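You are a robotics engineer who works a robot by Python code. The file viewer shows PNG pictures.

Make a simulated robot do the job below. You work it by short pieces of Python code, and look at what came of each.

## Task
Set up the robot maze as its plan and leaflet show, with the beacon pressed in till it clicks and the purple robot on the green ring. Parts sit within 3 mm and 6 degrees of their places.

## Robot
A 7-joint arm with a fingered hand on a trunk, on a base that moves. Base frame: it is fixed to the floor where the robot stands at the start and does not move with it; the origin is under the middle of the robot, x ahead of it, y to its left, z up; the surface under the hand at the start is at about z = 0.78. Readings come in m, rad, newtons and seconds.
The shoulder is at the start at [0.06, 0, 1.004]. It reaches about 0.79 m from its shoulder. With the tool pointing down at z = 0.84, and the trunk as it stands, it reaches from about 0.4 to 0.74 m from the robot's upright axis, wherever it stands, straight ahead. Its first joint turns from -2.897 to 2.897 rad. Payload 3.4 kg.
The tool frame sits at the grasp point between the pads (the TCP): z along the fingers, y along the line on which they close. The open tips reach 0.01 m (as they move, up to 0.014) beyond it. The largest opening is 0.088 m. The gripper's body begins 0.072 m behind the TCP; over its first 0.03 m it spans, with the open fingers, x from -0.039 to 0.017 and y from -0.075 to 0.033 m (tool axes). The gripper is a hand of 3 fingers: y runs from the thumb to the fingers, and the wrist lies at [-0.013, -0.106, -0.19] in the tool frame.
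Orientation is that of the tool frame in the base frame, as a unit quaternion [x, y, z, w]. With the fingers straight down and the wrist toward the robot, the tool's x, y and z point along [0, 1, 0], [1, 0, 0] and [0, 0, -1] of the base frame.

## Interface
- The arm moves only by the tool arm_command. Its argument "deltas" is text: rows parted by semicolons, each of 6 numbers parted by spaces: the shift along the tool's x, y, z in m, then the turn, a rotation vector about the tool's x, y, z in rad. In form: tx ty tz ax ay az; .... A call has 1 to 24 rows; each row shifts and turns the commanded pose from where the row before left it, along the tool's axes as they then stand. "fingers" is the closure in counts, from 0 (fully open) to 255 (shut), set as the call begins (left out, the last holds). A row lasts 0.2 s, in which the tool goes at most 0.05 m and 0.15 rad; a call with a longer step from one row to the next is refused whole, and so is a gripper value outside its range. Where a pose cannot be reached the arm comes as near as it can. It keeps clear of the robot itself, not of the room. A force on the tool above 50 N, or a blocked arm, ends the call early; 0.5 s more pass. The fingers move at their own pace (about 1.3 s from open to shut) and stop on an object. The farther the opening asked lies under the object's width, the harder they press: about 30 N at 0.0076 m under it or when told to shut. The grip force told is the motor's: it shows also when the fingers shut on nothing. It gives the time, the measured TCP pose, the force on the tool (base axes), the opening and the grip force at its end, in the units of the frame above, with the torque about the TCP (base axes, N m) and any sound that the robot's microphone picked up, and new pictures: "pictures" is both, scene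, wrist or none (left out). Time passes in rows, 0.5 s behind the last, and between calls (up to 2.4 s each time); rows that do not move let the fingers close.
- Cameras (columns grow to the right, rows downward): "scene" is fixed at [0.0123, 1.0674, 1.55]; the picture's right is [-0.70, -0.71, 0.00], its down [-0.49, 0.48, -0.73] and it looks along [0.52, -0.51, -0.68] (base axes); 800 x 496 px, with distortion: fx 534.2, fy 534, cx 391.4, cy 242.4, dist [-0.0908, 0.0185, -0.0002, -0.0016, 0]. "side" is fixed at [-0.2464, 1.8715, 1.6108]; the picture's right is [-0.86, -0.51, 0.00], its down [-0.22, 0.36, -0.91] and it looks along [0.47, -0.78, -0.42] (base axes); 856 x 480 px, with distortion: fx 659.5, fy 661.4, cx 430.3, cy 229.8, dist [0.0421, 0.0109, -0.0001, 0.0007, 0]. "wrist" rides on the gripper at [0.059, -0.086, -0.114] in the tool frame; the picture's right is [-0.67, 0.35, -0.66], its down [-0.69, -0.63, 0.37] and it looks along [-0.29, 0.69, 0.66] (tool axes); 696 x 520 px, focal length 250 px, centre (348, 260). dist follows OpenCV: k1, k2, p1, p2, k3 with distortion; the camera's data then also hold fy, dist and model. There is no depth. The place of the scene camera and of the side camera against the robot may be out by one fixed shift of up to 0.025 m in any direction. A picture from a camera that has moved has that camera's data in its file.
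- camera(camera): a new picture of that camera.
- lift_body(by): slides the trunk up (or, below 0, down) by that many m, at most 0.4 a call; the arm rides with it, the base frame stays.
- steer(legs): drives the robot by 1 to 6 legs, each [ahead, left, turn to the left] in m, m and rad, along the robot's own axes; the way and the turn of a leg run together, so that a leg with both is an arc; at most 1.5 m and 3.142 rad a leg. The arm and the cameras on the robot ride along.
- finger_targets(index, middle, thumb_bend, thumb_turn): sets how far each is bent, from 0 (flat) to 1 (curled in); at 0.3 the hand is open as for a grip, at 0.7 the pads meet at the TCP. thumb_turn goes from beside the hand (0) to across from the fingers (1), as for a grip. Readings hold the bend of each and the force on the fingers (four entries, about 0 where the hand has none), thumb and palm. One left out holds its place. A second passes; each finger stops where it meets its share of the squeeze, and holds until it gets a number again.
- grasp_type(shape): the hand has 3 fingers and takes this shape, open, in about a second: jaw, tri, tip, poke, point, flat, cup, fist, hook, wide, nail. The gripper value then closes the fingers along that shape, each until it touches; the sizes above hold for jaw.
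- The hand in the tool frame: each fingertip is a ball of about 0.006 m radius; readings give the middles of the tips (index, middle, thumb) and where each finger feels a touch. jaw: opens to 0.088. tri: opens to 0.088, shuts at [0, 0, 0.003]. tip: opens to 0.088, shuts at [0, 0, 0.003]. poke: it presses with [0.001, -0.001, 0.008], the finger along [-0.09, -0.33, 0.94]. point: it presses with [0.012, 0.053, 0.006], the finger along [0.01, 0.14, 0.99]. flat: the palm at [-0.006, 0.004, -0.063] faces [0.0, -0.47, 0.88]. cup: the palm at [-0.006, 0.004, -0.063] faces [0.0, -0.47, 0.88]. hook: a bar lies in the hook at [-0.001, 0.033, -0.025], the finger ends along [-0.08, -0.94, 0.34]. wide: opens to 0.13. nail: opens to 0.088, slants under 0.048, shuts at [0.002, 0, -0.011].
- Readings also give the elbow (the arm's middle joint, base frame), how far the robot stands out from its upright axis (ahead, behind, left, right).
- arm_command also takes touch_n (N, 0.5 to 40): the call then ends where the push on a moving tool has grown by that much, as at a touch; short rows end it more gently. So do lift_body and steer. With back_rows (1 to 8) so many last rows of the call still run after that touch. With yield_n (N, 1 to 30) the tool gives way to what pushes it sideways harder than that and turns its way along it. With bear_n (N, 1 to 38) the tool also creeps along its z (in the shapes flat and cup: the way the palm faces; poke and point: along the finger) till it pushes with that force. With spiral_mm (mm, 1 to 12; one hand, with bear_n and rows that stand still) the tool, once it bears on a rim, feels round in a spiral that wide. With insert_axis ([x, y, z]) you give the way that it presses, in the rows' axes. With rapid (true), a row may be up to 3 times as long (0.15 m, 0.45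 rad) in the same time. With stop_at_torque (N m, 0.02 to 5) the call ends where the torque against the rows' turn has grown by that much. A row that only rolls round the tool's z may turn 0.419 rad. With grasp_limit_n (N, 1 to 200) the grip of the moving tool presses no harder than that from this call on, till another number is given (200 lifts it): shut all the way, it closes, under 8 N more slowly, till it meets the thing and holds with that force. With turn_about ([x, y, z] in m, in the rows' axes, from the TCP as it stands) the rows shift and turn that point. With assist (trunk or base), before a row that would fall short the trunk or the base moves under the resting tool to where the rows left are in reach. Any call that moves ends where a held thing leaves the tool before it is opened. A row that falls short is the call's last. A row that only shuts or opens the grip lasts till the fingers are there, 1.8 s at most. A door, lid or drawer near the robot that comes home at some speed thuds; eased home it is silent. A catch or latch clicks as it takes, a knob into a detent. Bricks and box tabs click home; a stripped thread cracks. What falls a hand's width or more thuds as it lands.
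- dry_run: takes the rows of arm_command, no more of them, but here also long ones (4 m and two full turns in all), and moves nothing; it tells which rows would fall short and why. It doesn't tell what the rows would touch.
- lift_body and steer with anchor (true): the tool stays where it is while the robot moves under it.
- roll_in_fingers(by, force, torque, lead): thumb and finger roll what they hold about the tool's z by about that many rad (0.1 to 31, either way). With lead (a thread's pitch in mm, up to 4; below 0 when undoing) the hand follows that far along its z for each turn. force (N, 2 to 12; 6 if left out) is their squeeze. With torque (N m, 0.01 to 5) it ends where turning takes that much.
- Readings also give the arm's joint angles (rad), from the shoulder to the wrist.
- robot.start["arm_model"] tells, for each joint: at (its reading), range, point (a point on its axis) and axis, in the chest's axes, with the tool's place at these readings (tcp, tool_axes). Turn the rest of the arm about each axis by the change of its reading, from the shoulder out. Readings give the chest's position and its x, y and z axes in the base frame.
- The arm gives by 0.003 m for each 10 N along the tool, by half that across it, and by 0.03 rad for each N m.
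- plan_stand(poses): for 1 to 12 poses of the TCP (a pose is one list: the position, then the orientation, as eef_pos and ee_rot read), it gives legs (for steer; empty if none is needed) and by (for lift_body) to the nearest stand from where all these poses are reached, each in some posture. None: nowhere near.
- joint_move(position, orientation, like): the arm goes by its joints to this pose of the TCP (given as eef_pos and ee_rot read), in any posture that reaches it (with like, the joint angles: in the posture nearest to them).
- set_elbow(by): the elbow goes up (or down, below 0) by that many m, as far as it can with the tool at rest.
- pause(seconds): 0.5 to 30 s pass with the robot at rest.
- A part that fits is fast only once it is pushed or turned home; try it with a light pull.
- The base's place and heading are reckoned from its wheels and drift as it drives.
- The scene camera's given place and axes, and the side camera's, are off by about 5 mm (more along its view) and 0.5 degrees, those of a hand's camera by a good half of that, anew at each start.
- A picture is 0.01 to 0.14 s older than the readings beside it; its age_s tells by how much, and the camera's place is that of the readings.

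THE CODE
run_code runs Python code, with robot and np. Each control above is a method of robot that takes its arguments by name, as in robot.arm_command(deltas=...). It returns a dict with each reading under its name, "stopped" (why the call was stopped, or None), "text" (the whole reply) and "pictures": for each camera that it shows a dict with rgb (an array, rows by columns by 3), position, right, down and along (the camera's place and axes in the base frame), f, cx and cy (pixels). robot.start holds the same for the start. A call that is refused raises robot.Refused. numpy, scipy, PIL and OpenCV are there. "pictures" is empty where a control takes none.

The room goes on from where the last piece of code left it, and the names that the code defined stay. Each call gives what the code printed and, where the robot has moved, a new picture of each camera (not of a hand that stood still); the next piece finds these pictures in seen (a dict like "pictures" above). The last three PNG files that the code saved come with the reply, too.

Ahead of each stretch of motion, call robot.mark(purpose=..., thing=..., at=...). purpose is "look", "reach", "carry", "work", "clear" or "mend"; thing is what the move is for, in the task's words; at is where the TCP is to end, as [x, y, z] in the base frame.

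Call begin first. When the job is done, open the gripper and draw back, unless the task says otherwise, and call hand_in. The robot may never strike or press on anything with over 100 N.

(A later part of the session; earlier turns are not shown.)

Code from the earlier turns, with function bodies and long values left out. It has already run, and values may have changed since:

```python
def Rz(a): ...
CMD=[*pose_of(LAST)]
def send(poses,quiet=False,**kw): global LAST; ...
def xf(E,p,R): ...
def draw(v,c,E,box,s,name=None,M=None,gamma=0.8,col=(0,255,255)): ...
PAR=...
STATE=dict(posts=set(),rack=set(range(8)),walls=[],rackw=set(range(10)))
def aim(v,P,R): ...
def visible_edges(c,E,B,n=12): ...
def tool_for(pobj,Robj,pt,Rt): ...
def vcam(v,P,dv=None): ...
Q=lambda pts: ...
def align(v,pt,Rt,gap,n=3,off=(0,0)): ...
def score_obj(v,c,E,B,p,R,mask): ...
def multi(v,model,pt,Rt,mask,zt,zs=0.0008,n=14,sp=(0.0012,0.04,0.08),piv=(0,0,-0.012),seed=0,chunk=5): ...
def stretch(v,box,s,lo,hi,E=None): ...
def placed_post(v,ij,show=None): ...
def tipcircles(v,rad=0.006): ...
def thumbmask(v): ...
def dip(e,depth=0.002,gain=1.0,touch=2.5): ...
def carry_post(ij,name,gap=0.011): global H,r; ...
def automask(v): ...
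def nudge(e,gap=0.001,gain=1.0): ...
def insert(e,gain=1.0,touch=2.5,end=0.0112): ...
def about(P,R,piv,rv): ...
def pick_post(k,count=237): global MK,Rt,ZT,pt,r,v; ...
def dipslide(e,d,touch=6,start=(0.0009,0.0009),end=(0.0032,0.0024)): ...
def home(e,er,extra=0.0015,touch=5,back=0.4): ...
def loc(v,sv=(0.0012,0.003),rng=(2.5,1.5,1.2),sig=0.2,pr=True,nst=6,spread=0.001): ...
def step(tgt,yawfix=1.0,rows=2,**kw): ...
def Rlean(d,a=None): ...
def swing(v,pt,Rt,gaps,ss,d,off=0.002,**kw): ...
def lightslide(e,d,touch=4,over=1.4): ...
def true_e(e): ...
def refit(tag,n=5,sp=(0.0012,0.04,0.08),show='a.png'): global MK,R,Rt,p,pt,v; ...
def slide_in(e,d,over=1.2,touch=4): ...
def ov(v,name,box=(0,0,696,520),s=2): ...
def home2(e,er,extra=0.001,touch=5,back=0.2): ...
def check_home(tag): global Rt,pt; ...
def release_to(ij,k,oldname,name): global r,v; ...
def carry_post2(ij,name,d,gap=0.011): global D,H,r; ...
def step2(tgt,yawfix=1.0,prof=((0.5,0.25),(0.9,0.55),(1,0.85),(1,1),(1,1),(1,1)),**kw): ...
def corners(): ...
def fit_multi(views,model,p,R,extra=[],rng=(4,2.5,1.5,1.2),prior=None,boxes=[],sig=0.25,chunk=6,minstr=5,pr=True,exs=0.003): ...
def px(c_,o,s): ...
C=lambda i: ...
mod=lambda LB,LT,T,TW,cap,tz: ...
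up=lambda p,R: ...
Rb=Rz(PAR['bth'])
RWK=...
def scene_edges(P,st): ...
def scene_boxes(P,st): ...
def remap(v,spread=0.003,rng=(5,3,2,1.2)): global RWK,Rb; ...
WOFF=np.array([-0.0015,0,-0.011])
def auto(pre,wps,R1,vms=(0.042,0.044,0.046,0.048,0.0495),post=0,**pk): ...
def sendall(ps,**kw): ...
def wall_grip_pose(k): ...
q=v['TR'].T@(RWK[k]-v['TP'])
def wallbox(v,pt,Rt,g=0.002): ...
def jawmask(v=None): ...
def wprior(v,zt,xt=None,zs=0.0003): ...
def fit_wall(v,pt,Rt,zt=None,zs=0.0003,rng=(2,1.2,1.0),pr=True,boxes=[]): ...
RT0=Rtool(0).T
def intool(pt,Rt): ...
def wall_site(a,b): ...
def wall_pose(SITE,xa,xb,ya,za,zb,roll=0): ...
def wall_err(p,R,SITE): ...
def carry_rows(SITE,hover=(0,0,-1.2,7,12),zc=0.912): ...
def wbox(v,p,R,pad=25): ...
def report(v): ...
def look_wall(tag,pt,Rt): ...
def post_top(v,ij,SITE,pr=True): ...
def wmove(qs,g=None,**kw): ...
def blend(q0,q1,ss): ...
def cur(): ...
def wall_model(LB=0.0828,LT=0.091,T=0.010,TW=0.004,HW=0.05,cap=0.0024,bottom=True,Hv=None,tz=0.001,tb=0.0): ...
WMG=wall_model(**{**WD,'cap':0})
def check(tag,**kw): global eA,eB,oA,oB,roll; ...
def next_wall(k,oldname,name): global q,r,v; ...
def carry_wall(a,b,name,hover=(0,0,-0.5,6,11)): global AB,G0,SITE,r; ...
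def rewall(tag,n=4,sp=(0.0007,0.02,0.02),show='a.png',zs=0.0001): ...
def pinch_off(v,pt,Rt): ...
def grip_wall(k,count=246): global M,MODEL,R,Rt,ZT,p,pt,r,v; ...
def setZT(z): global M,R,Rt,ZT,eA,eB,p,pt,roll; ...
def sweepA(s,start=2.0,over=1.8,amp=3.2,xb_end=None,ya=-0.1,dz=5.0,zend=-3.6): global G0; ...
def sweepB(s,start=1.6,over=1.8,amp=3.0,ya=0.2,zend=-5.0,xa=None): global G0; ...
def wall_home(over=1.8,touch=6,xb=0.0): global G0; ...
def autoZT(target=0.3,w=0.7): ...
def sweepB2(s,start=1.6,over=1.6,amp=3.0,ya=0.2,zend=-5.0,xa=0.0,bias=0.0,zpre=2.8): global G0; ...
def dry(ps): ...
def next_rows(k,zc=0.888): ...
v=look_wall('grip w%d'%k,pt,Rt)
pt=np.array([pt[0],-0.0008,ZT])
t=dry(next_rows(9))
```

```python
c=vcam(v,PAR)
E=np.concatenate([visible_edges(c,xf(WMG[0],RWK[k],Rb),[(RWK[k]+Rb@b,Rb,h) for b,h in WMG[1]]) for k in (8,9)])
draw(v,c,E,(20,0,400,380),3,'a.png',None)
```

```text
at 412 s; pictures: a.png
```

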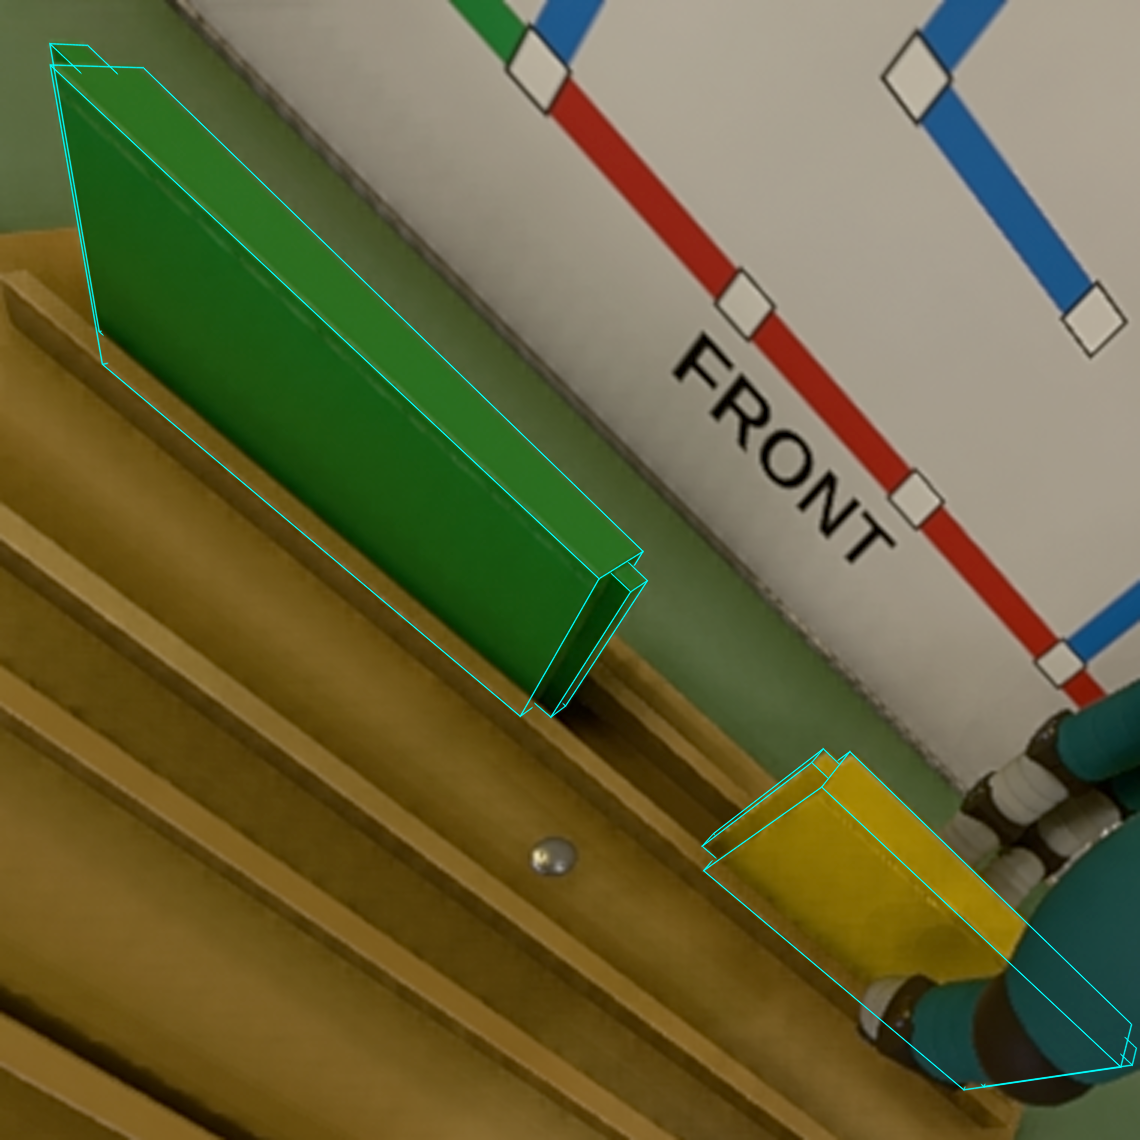

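```python
grip_wall(9,245)
Rt=RT0@Rz(np.radians(-3.0)); pt[1]=-0.0005
SITE=wall_site((5,2),(5,3)); ps=carry_rows(SITE,(0,0,-1.0,6,11)); print(len(ps)); t=dry(ps)
ph=aim(v,*tool_for(*wall_pose(SITE,0,0,0,-49,-49),pt,Rt)); t=dry(ps[1::2]+[ps[-1],ph]); print(SITE[0])
```

```text
t=414.2 eef_pos=[0.7234, 0.1992, 0.8226] wrist_force=[0.0, -0.4, 0.3] moment=[0.04, 0.03, 0.01] width=0.0066 finger_force=11.2 finger forces=[7.0, 3.4, 0.0, 0.0, 10.4, 0.0] | stopped: None | mean force: [-0.3, -0.18, -0.14] / touch: [[0.0041, 0.0054, 0.0033], [-0.0089, 0.0035, 0.0028], [-0.0002, -0.0052, 0.0023]] / joints allow a turn about the tool's z of: [1.396, -0.175]
[[0.0053, 0.0076, 0.0027], [-0.0091, 0.0081, 0.003], [0.0014, -0.0096, 0.0013]]
loc grip w9 116 med 0.175 sc [44, 44, 44, 44] dv [ 0.2  1.9 -1.2 -0.8 -0.3 -0.6] TP [0.7207 0.1976 0.8228] tool-cmd [ 0.14  1.07 -0.82]
in tool mm [ -3.4   -1.23 -11.33] rel rot deg [-0.16  0.02 -0.24]
22
every row is in reach
fingertips at the last pose, as now bent (base frame): [[0.659, 0.465, 0.889], [0.673, 0.465, 0.889], [0.663, 0.448, 0.89]]
every row is in reach
fingertips at the last pose, as now bent (base frame): [[0.66, 0.465, 0.831], [0.674, 0.464, 0.831], [0.663, 0.448, 0.832]]
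[0.6657 0.4545 0.8463]
at 414 s; pictures: scene, wrist, side
```

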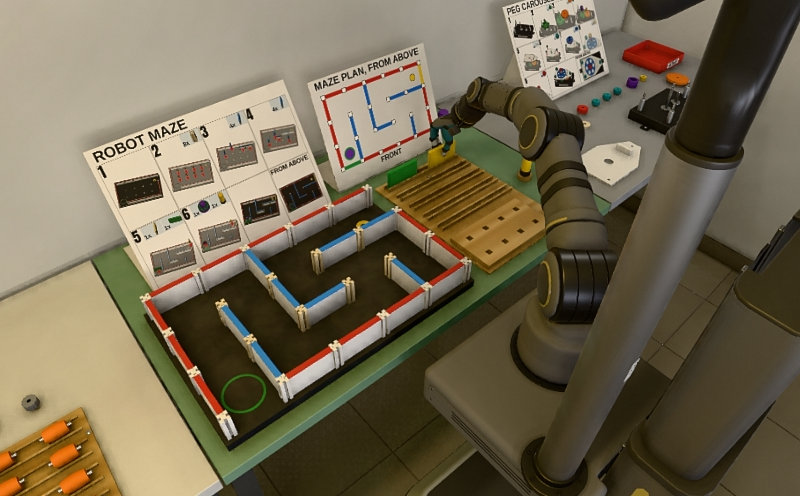

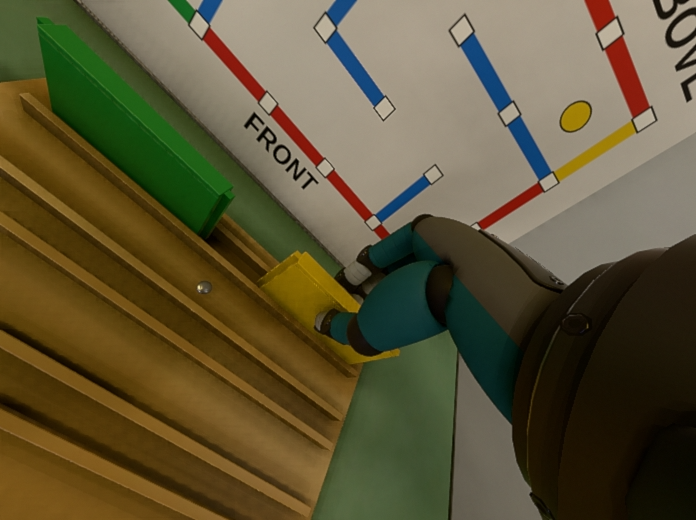

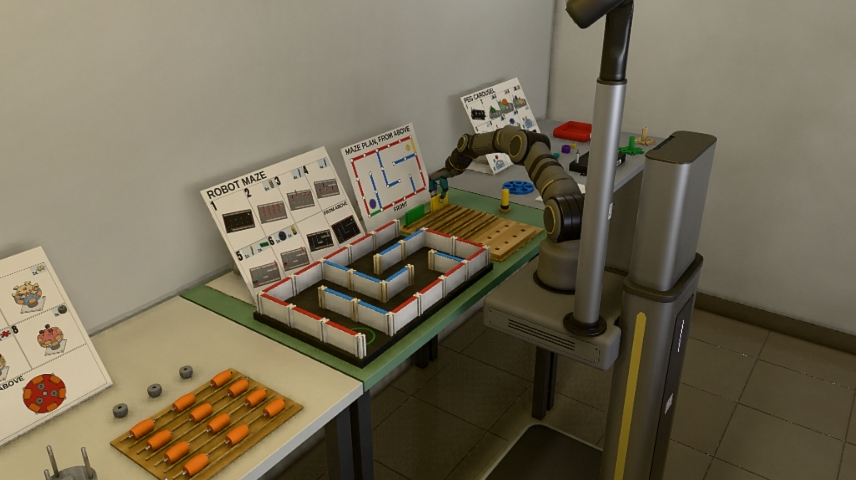

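```python
carry_wall((5,2),(5,3),'yellow gate',hover=(0,0,-1.0,6,11)); autoZT()
```

```text
22
t=419.3 eef_pos=[0.6625, 0.4573, 0.8924] wrist_force=[0.3, -0.3, -0.1] moment=[0.0, -0.01, 0.01] width=0.0059 finger_force=12.1 finger forces=[7.9, 3.2, 0.0, 0.1, 11.0, 0.0] | stopped: None | touch: [[0.005, 0.0057, 0.0036], [-0.0094, 0.0033, 0.0014], [0.0012, -0.0045, 0.0021]] / joints allow a turn about the tool's z of: [1.571, -0.698]
[[0.0049, 0.0086, 0.0035], [-0.0091, 0.0081, 0.003], [0.0016, -0.0087, 0.0019]] [0.698, 0.927, 0.775, 1.145, 0.051, 1.328, -1.798]
loc hover yellow gate 254 med 0.094 sc [157, 157, 157, 157] dv [-2.5 -2.  -1.5 -2.1  0.8 -1.6] TP [0.6598 0.4547 0.8922] tool-cmd [-1.34  0.64  0.77]
scores [54.4, 54.3, 54.3, 54.3, 54.3, 54.3]
free in tool mm [ -2.73   0.34 -11.99] rel rot deg [-2.04  3.11 -4.08]
fit n 108 med 0.163 sd [0.06 0.08 0.09 1.44 2.01 1.47] extra []
in tool mm [ -2.74   0.39 -11.91] rel rot deg [-2.06  3.12 -4.11]
A [-1.18 -0.68  6.12] B [-3.2  -0.28 14.37] roll deg 2.92
post (5, 2) n 48 top [-0.09  0.04 -0.01] rot [-0.  -0.1 -0.4]
post (5, 3) n 54 top [-0.09 -0.2   0.01] rot [-0.  -0.2  0.3]
if free: A [-0.28  0.51  7.66] B [-0.63  0.64 12.5 ] roll deg -0.17
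A [-1.43 -0.53  6.52] B [-3.25 -0.15 14.59] roll deg 2.85
ZT -11.9 -> -12.28 pinch -0.04 -> 0.19
at 419 s; pictures: scene, wrist, side, a.png
```

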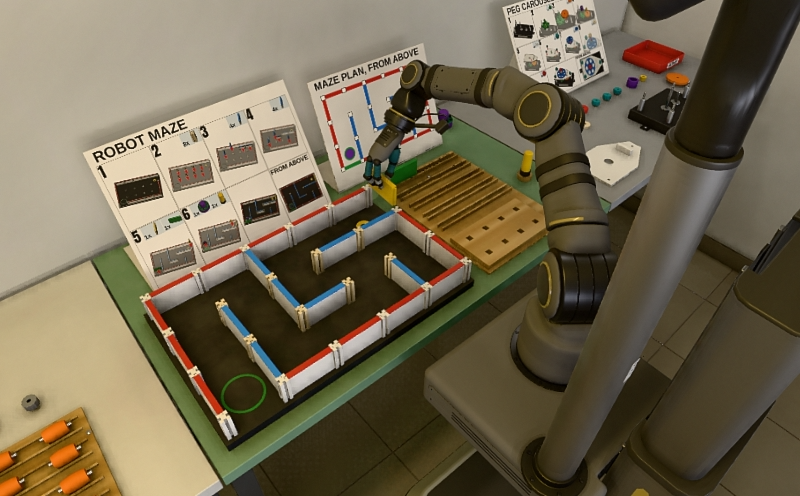

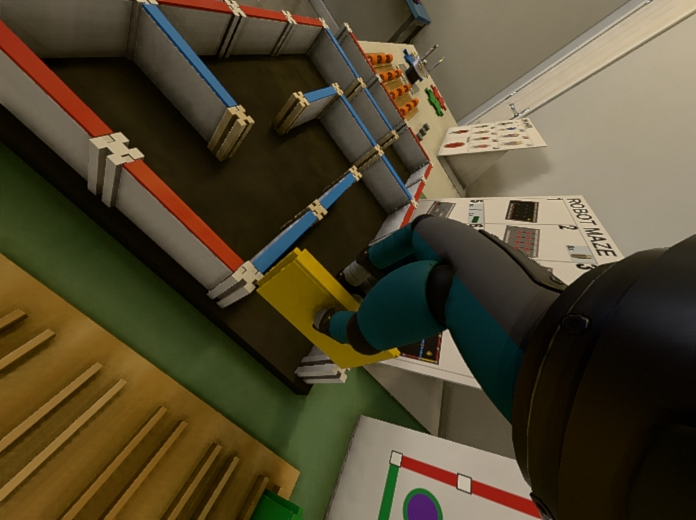

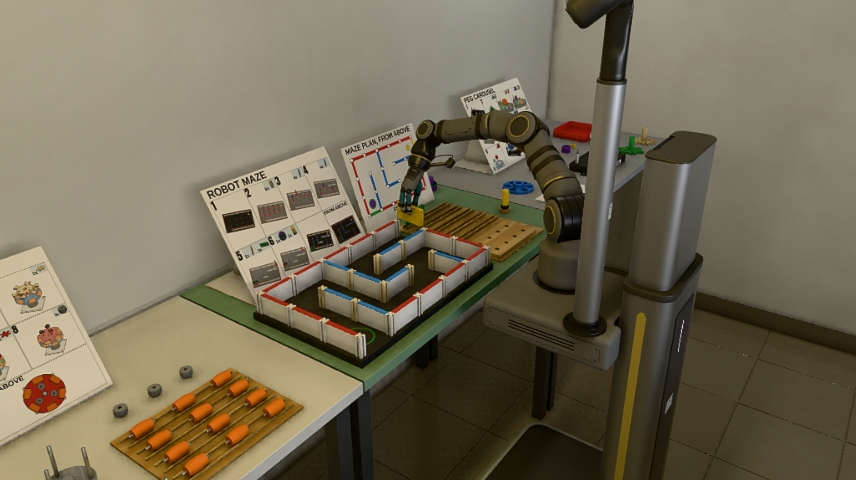

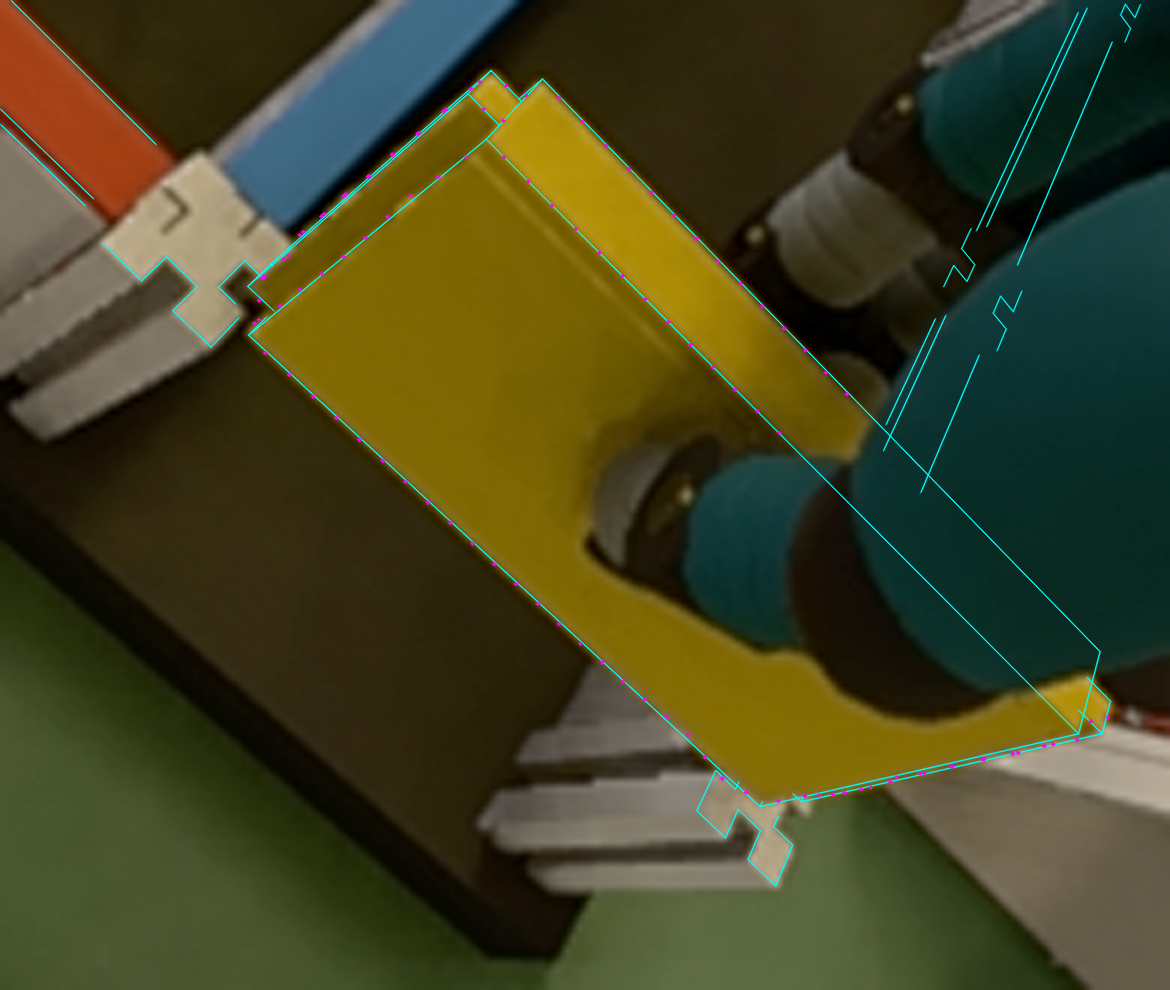

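```python
robot.mark(purpose='work',thing='yellow gate',at=(SITE[0]-[0,0,0.012]).tolist())
roll=0.022
r=sweepA(+1,start=1.9,amp=2.6,over=1.4,ya=-0.5,dz=6.8,xb_end=-0.6)
check('A w9',n=6,sp=(0.001,0.02,0.04))
```

```text
t=422.0 eef_pos=[0.6652, 0.4584, 0.8827] wrist_force=[0.7, 0.4, 0.6] moment=[0.06, 0.0, -0.01] width=0.0066 finger_force=12.8 finger forces=[8.5, 3.2, 0.0, 0.0, 11.5, 0.0] | stopped: None | mean force: [0.35, 0.44, -0.06] / touch: [[0.0061, 0.0047, 0.0019], [-0.0085, 0.0036, 0.0028], [0.0008, -0.0053, 0.0021]] / joints allow a turn about the tool's z of: [4.189, -0.698]
loc A w9 231 med 0.081 sc [153, 153, 153, 153] dv [-1.  -1.1 -2.1  1.5  0.6 -1.3] TP [0.6608 0.4564 0.8815] tool-cmd [-0.9   1.72  0.69]
scores [50.6, 50.6, 49.9, 49.8, 49.8, 49.3]
free in tool mm [ -3.9    0.42 -11.95] rel rot deg [ 0.87  3.06 -1.91]
fit n 101 med 0.129 sd [0.06 0.08 0.09 1.47 2.14 1.5 ] extra []
in tool mm [ -3.9    0.17 -12.27] rel rot deg [ 1.03  2.95 -1.79]
A [-0.5   0.35 -1.54] B [2.46 0.44 0.94] roll deg 0.56
post (5, 2) n 67 top [-0.06 -0.11 -0.02] rot [-0.1 -0.2 -1.8]
post (5, 3) n 63 top [ 0.03 -0.05  0.  ] rot [-0.1 -0.1 -0.1]
if free: A [ 1.2  -1.   -3.82] B [ 0.63 -0.71  3.31] roll deg 0.55
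at 422 s; pictures: scene, wrist, side, a.png
```

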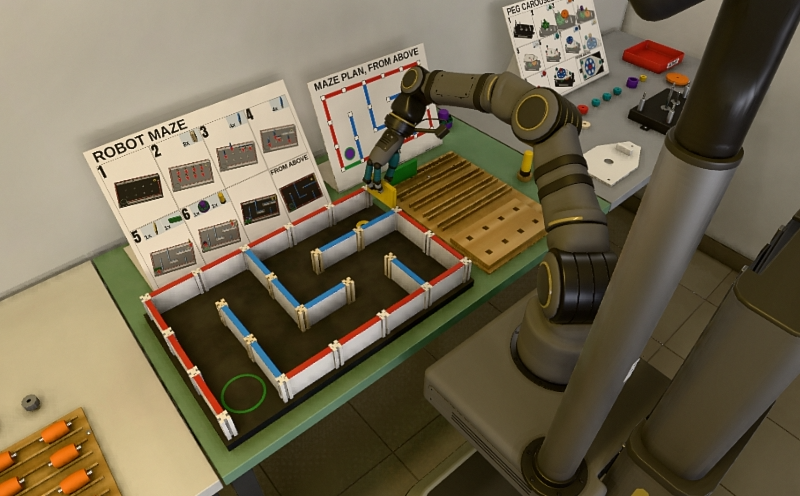

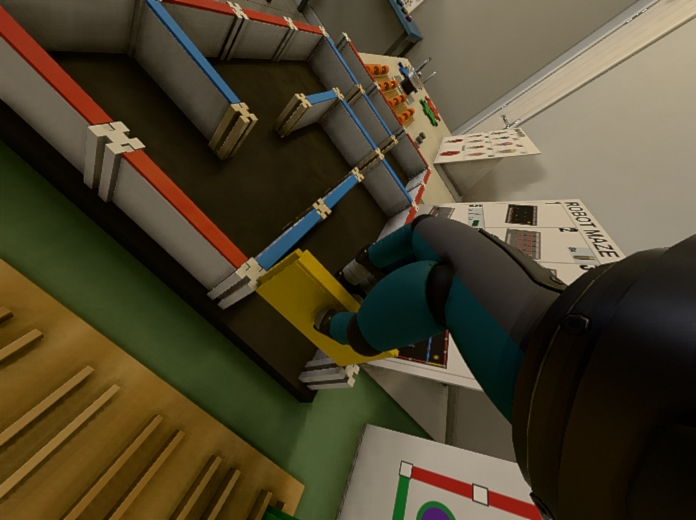

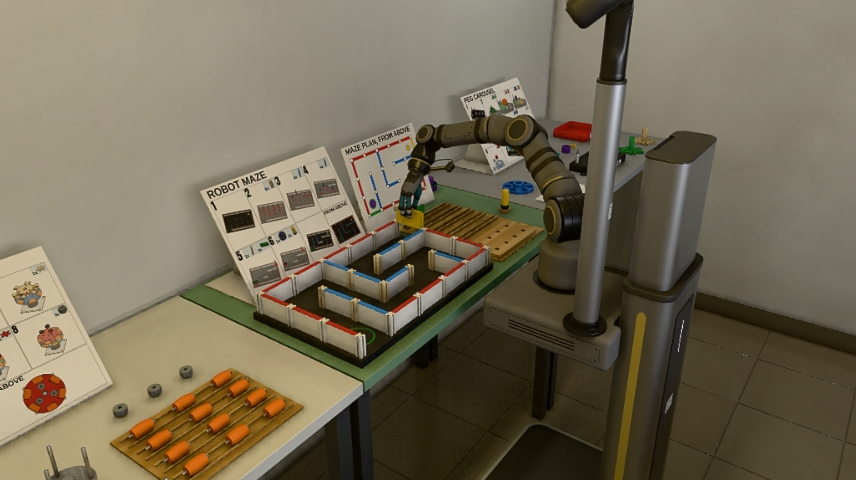

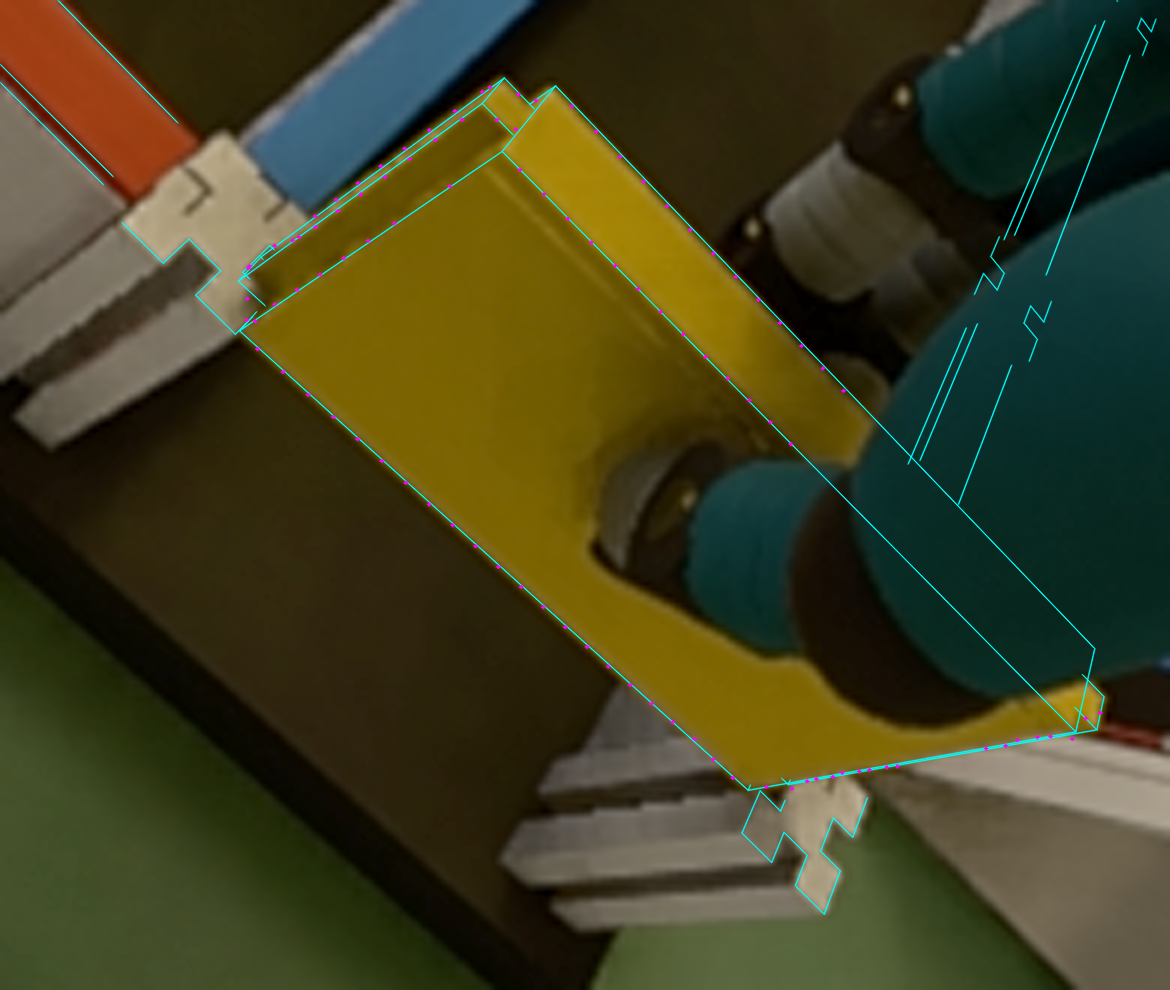

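```python
G0=(pt.copy(),Rt.copy())
qs=[(-0.3,2.2,0.1,-3.6,0.2,roll),(-0.2,1.7,0.1,-5.0,-1.2,roll),(-0.3,0.6,0.1,-5.4,-1.5,roll),(-0.5,-0.6,0.1,-5.4,-1.5,roll*.8),(-0.7,-1.8,0.1,-5.4,-1.5,roll*.7),(-0.9,-3.0,0.1,-5.4,-1.6,roll*.6),(-0.5,-1.6,0.1,-6.4,-2.8,roll*.4),(-0.1,-0.4,0.0,-8.2,-5.0,roll*.2)]
r=wmove(qs+[qs[-1]]*2,touch_n=5)
check('B w9',n=6,sp=(0.001,0.02,0.04))
```

```text
t=424.1 eef_pos=[0.6645, 0.4583, 0.8752] wrist_force=[-0.8, -0.6, -0.8] moment=[0.0, -0.03, 0.0] width=0.0067 finger_force=12.5 finger forces=[8.1, 3.6, 0.0, 0.0, 11.6, 0.0] | stopped: None | mean force: [-0.81, 0.29, -0.94] / touch: [[0.0063, 0.0046, 0.003], [-0.0093, 0.004, 0.0028], [0.0011, -0.0057, 0.0027]] / joints allow a turn about the tool's z of: [4.189, -0.698]
loc B w9 221 med 0.096 sc [146, 146, 146, 146] dv [-1.7 -1.1 -1.5  0.1 -1.3 -0.8] TP [0.6614 0.4557 0.8747] tool-cmd [-0.25  2.31  0.21]
scores [53.3, 52.7, 52.6, 51.1, 51.1, 24.8]
free in tool mm [ -3.84   0.33 -11.95] rel rot deg [ 0.92  2.87 -1.3 ]
fit n 98 med 0.102 sd [0.06 0.08 0.09 1.37 2.32 1.55] extra []
in tool mm [ -3.81   0.13 -12.25] rel rot deg [ 1.04  2.8  -1.18]
A [-0.09 -0.37 -8.55] B [ 0.66 -0.32 -5.7 ] roll deg 0.26
post (5, 2) n 56 top [-0.05 -0.01 -0.01] rot [-0.  -0.2 -0.5]
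post (5, 3) n 56 top [-0.02 -0.06  0.02] rot [-0.2 -0.2  0. ]
if free: A [ 0.32 -0.45 -8.53] B [ 0.1  -0.41 -5.68] roll deg 0.41
at 424 s; pictures: scene, wrist, side, a.png
```

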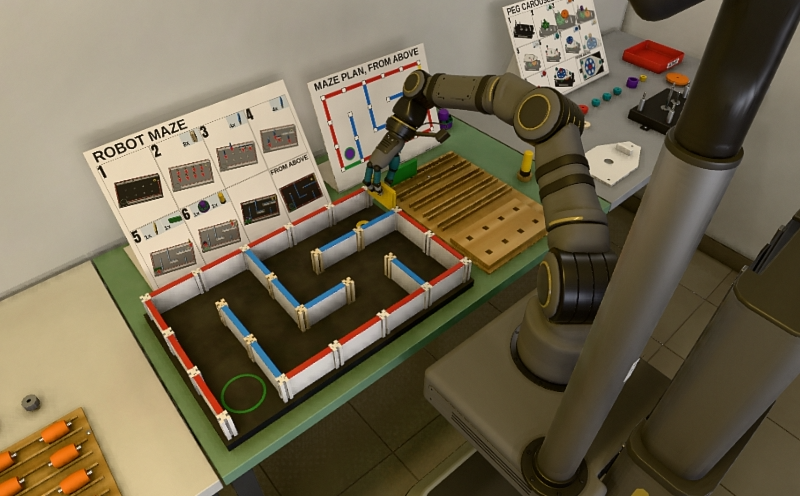

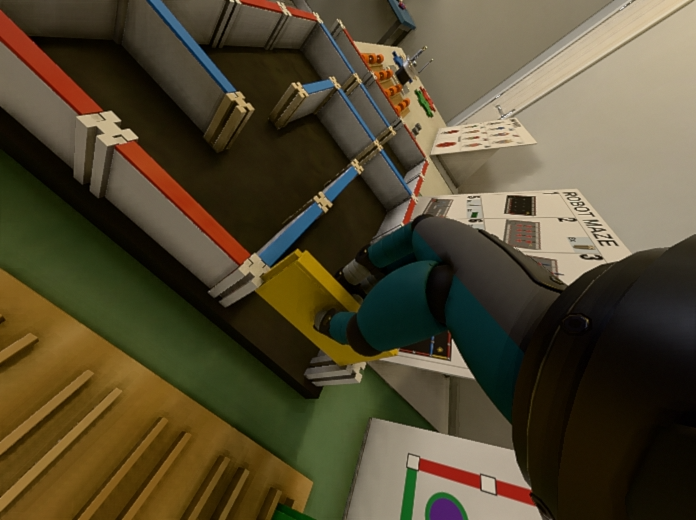

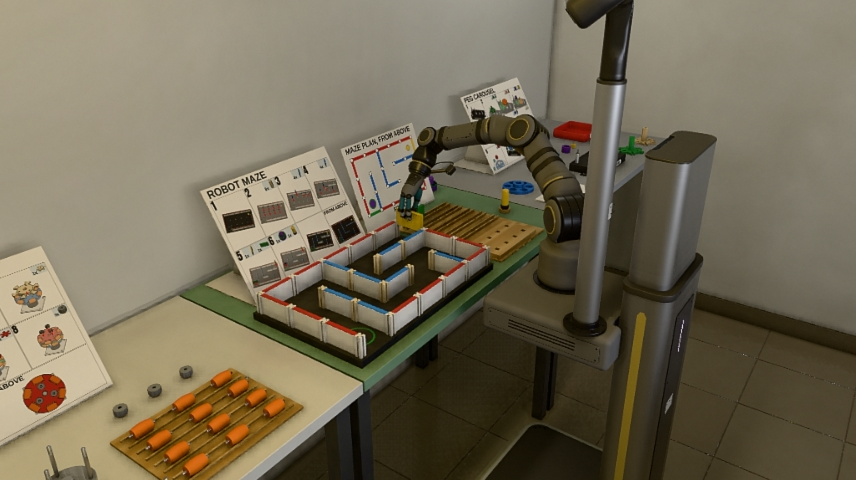

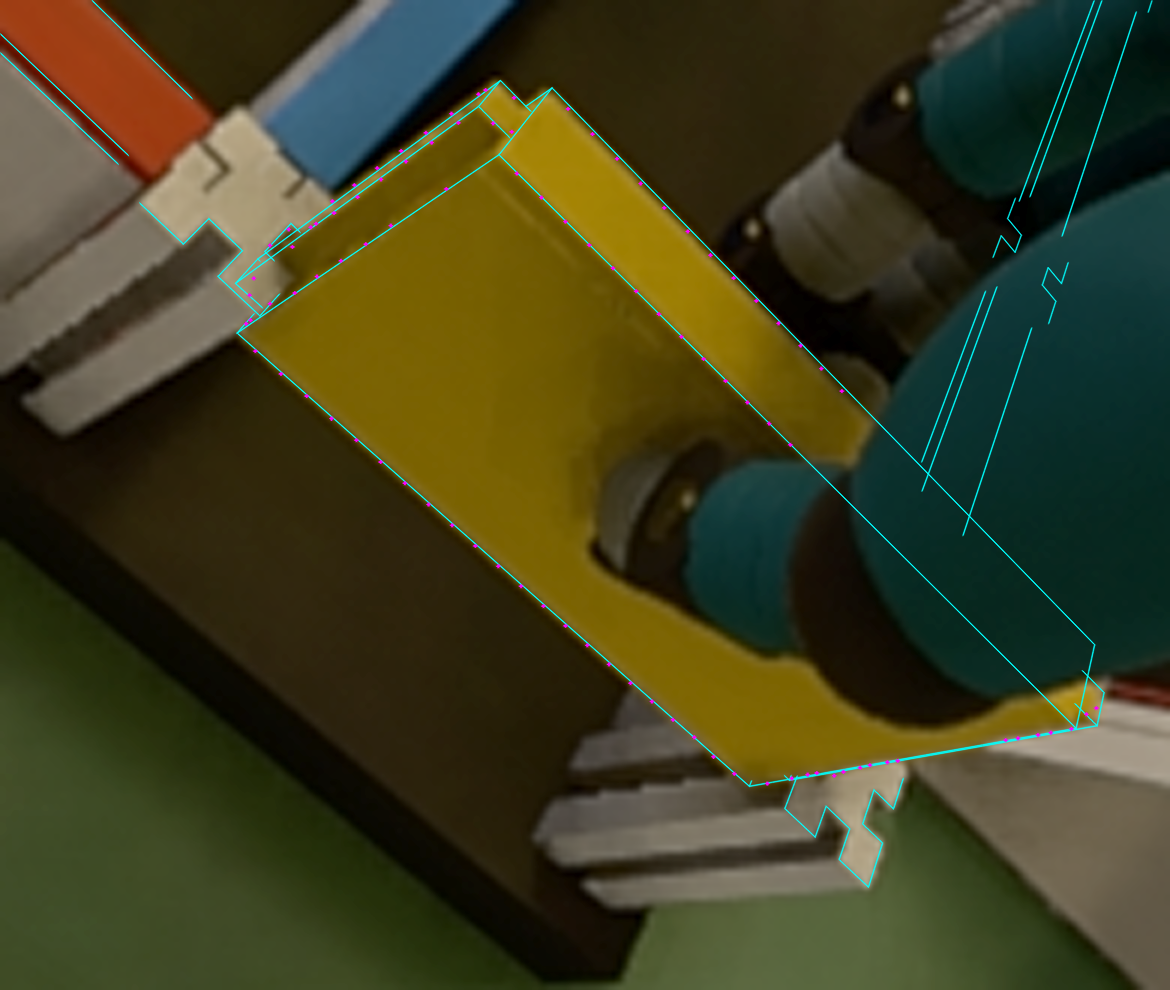

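```python
r=wall_home(over=1.5,xb=0.0)
check('home w9',n=6,sp=(0.001,0.02,0.04))
```

```text
t=426.5 eef_pos=[0.6643, 0.4562, 0.8337] wrist_force=[1.7, 1.8, 1.3] moment=[0.02, 0.02, -0.04] width=0.0067 finger_force=12.5 finger forces=[9.3, 4.1, 0.0, 0.0, 11.1, 0.1] | stopped: None | mean force: [1.41, 1.72, 0.74] / touch: [[0.0053, 0.0048, 0.0028], [-0.0092, 0.0034, 0.0037], [0.0007, -0.005, 0.0023]] / joints allow a turn about the tool's z of: [4.189, -0.698]
loc home w9 206 med 0.073 sc [142, 141, 141, 141] dv [-2.  -1.1 -0.4 -0.2  0.4 -0.1] TP [0.6614 0.4546 0.8339] tool-cmd [-1.17  1.73  1.62]
scores [51.2, 51.2, 47.2, 46.2, 46.2, 24.7]
free in tool mm [ -4.76   1.26 -11.17] rel rot deg [ 1.24  2.87 -1.37]
fit n 76 med 0.114 sd [0.07 0.09 0.09 1.51 2.35 1.47] extra []
in tool mm [ -4.59   0.6  -12.17] rel rot deg [ 1.54  2.67 -0.97]
A [ -0.36   0.18 -48.01] B [  0.14   0.19 -48.21] roll deg -0.02
post (5, 2) n 91 top [-0.1  -0.35 -0.04] rot [ 0.1 -0.1 -3.1]
post (5, 3) n 60 top [-0.04  0.04 -0.01] rot [-0.1 -0.1  0.1]
if free: A [ -0.78   0.54 -48.36] B [ -0.63   0.54 -47.78] roll deg 0.10
at 427 s; pictures: scene, wrist, side, a.png
```

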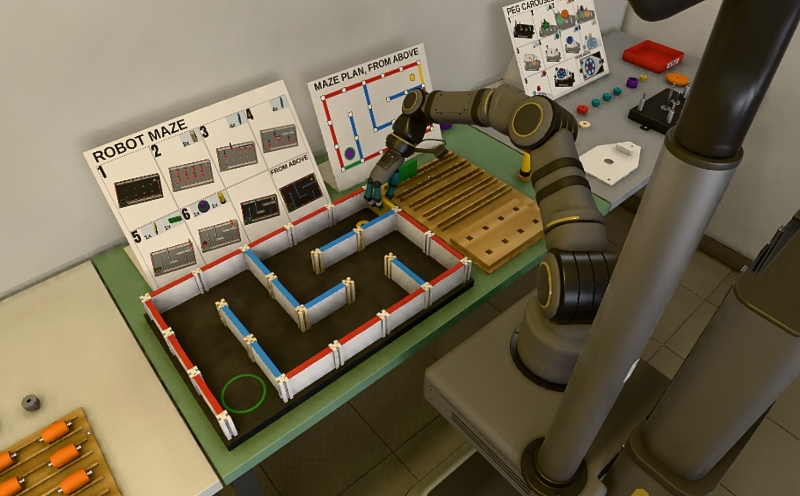

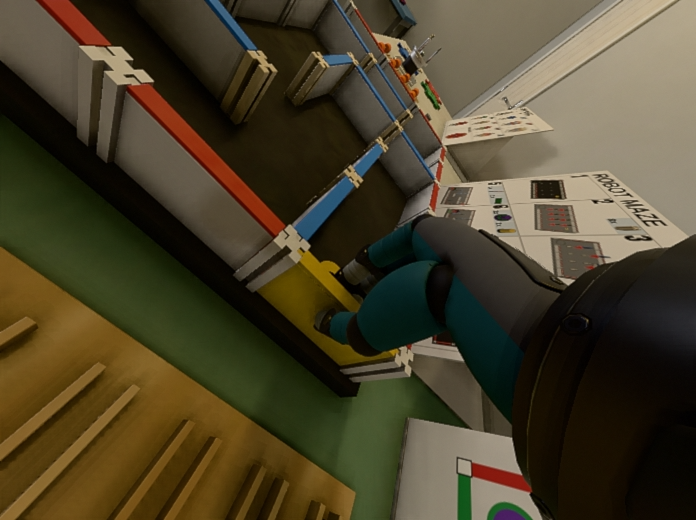

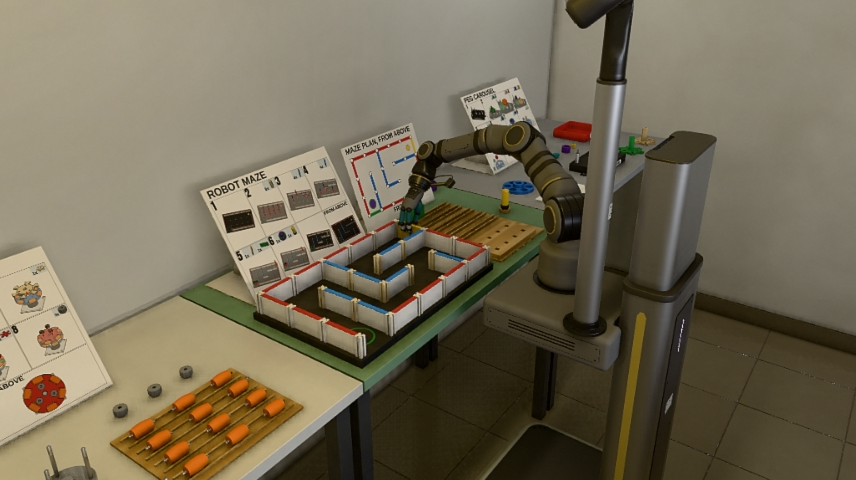

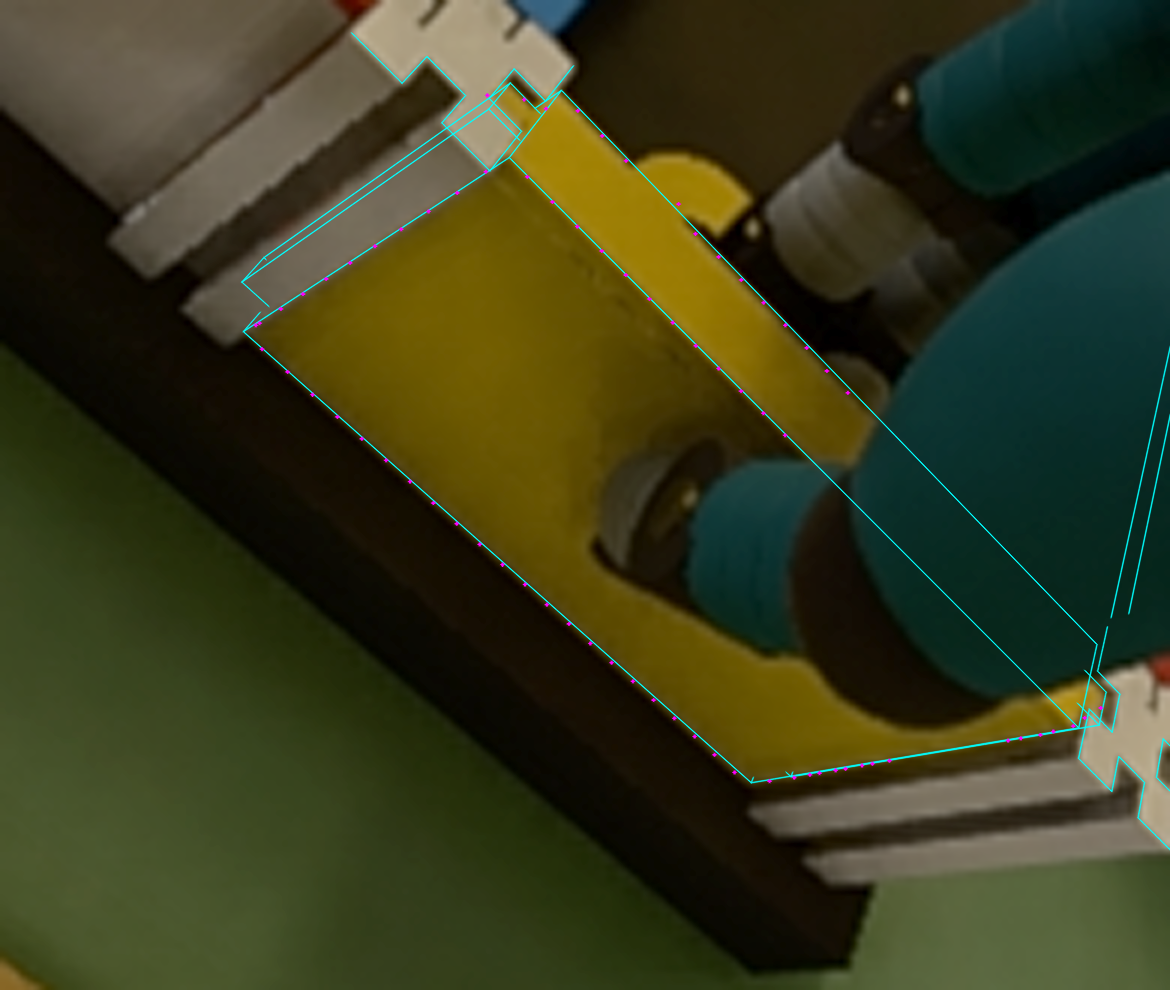

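```python
t=dry(next_rows(8))
if 'every row is in reach' in t: next_wall(8,'yellow gate','green gate')
```

```text
every row is in reach
fingertips at the last pose, as now bent (base frame): [[0.742, 0.335, 0.822], [0.741, 0.32, 0.822], [0.725, 0.331, 0.823]]
25
t=432.7 eef_pos=[0.7342, 0.3292, 0.8247] wrist_force=[0.6, 0.5, 0.4] moment=[-0.01, 0.01, -0.01] width=0.0266 finger_force=0.1 finger forces=[0.1, 0.0, 0.0, 0.0, 0.0, 0.0] | stopped: None | joints allow a turn about the tool's z of: [1.745, -0.873]
t=433.1 eef_pos=[0.7336, 0.3294, 0.8248] wrist_force=[-0.6, 0.2, -0.3] moment=[-0.02, 0.0, 0.0] width=0.0266 finger_force=0.1 finger forces=[0.1, 0.1, 0.0, 0.0, 0.0, 0.1] | stopped: None | joints allow a turn about the tool's z of: [1.745, -0.873]
loc at w8 72 med 0.127 sc [42, 42, 42, 42] dv [ 0.   1.  -1.6 -3.9 -1.3 -3.3] TP [0.7313 0.3281 0.8239] tool-cmd [0.3  2.19 0.27]
wall in tool [ -4.8051  -1.1352 -10.2114] [-0.0603  0.4965  0.1709] [0.504, 0.824, 0.237, 1.349, 0.173, 0.391, -0.545]
at 433 s; pictures: scene, wrist, side
```

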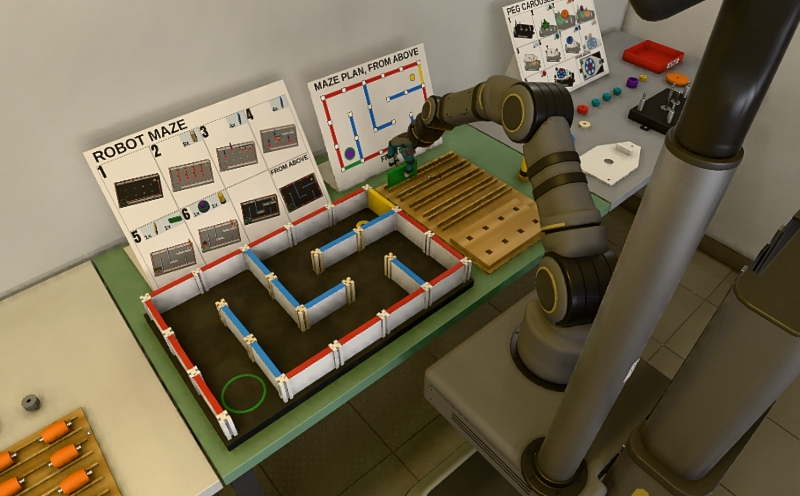

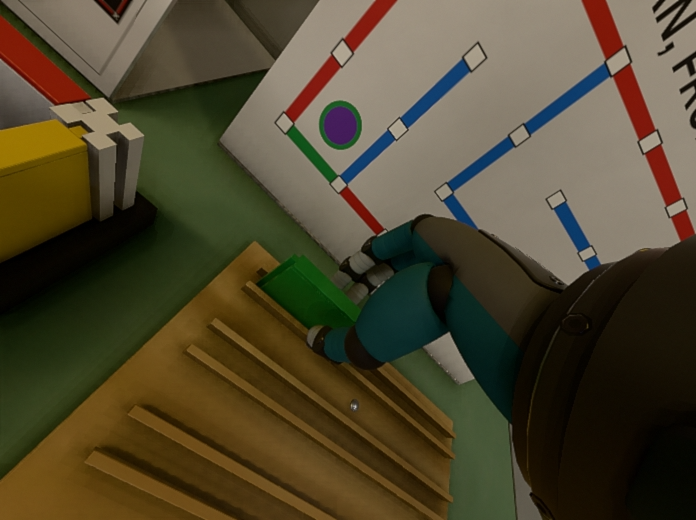

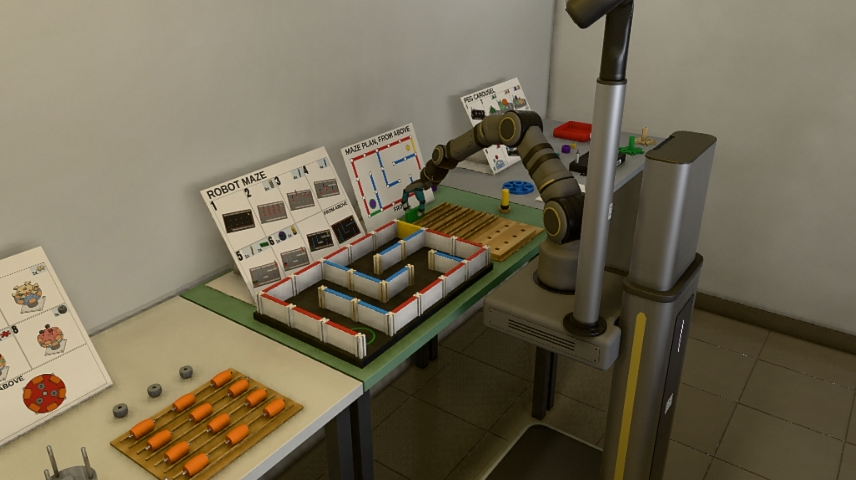

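```python
k=8
d=v['TR']@np.array([(q[0]+0.0025)*0.8,(q[1]+0.001)*0.8,0.002]); z0=q[2]-0.002
r=send([(CMD[0]+d,CMD[1])]*4,fingers=245); print(r['fingertips'])
STATE['rackw'].discard(k)
pt,Rt=WOFF*[1,0,0]+[0,0,z0],v['TR'].T@Rb
v=look_wall('grip w%d'%k,pt,Rt)
pt=v['TR'].T@(RWK[k]-v['TP']); Rt=v['TR'].T@Rb; intool(pt,Rt); ZT=(pt[2]+z0)/2-0.0003
MODEL=WMG; pt=np.array([pt[0],-0.0003,ZT]); Rt=RT0@Rz(np.radians(-3.0))
SITE=wall_site((0,0),(1,0)); ps=carry_rows(SITE,(0,0,-1.0,6,11)); print(len(ps)); t=dry(ps)
ph=aim(v,*tool_for(*wall_pose(SITE,0,0,0,-49,-49),pt,Rt)); t=dry(ps[1::2]+[ps[-1],ph]); print(SITE[0])
```

```text
t=434.6 eef_pos=[0.7336, 0.3268, 0.8218] wrist_force=[-0.3, -0.1, -0.3] moment=[-0.02, -0.01, -0.03] width=0.0058 finger_force=12.6 finger forces=[9.4, 3.9, 0.1, 0.0, 12.7, 0.0] | stopped: None | mean force: [0.02, 0.18, 0.09] / touch: [[0.0066, 0.0026, 0.0044], [-0.0105, 0.002, 0.0029], [-0.0004, -0.0068, 0.002]] / joints allow a turn about the tool's z of: [1.745, -0.873]
[[0.0056, 0.0074, 0.0036], [-0.0099, 0.0067, 0.0027], [-0.0002, -0.0106, 0.0021]]
loc grip w8 44 med 0.059 sc [38, 38, 38, 32] dv [-0.9  1.3 -0.1  0.4  0.1 -3.5] TP [0.7318 0.3254 0.8212] tool-cmd [ 1.09  1.37 -0.42]
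in tool mm [ -2.19  -1.84 -12.9 ] rel rot deg [ 0.06 -0.28 -0.34]
24
every row is in reach
fingertips at the last pose, as now bent (base frame): [[0.463, 0.934, 0.889], [0.462, 0.918, 0.89], [0.445, 0.929, 0.89]]
every row is in reach
fingertips at the last pose, as now bent (base frame): [[0.463, 0.933, 0.832], [0.462, 0.917, 0.832], [0.445, 0.928, 0.833]]
[0.4538 0.9236 0.8463]
at 435 s; pictures: scene, wrist, side
```

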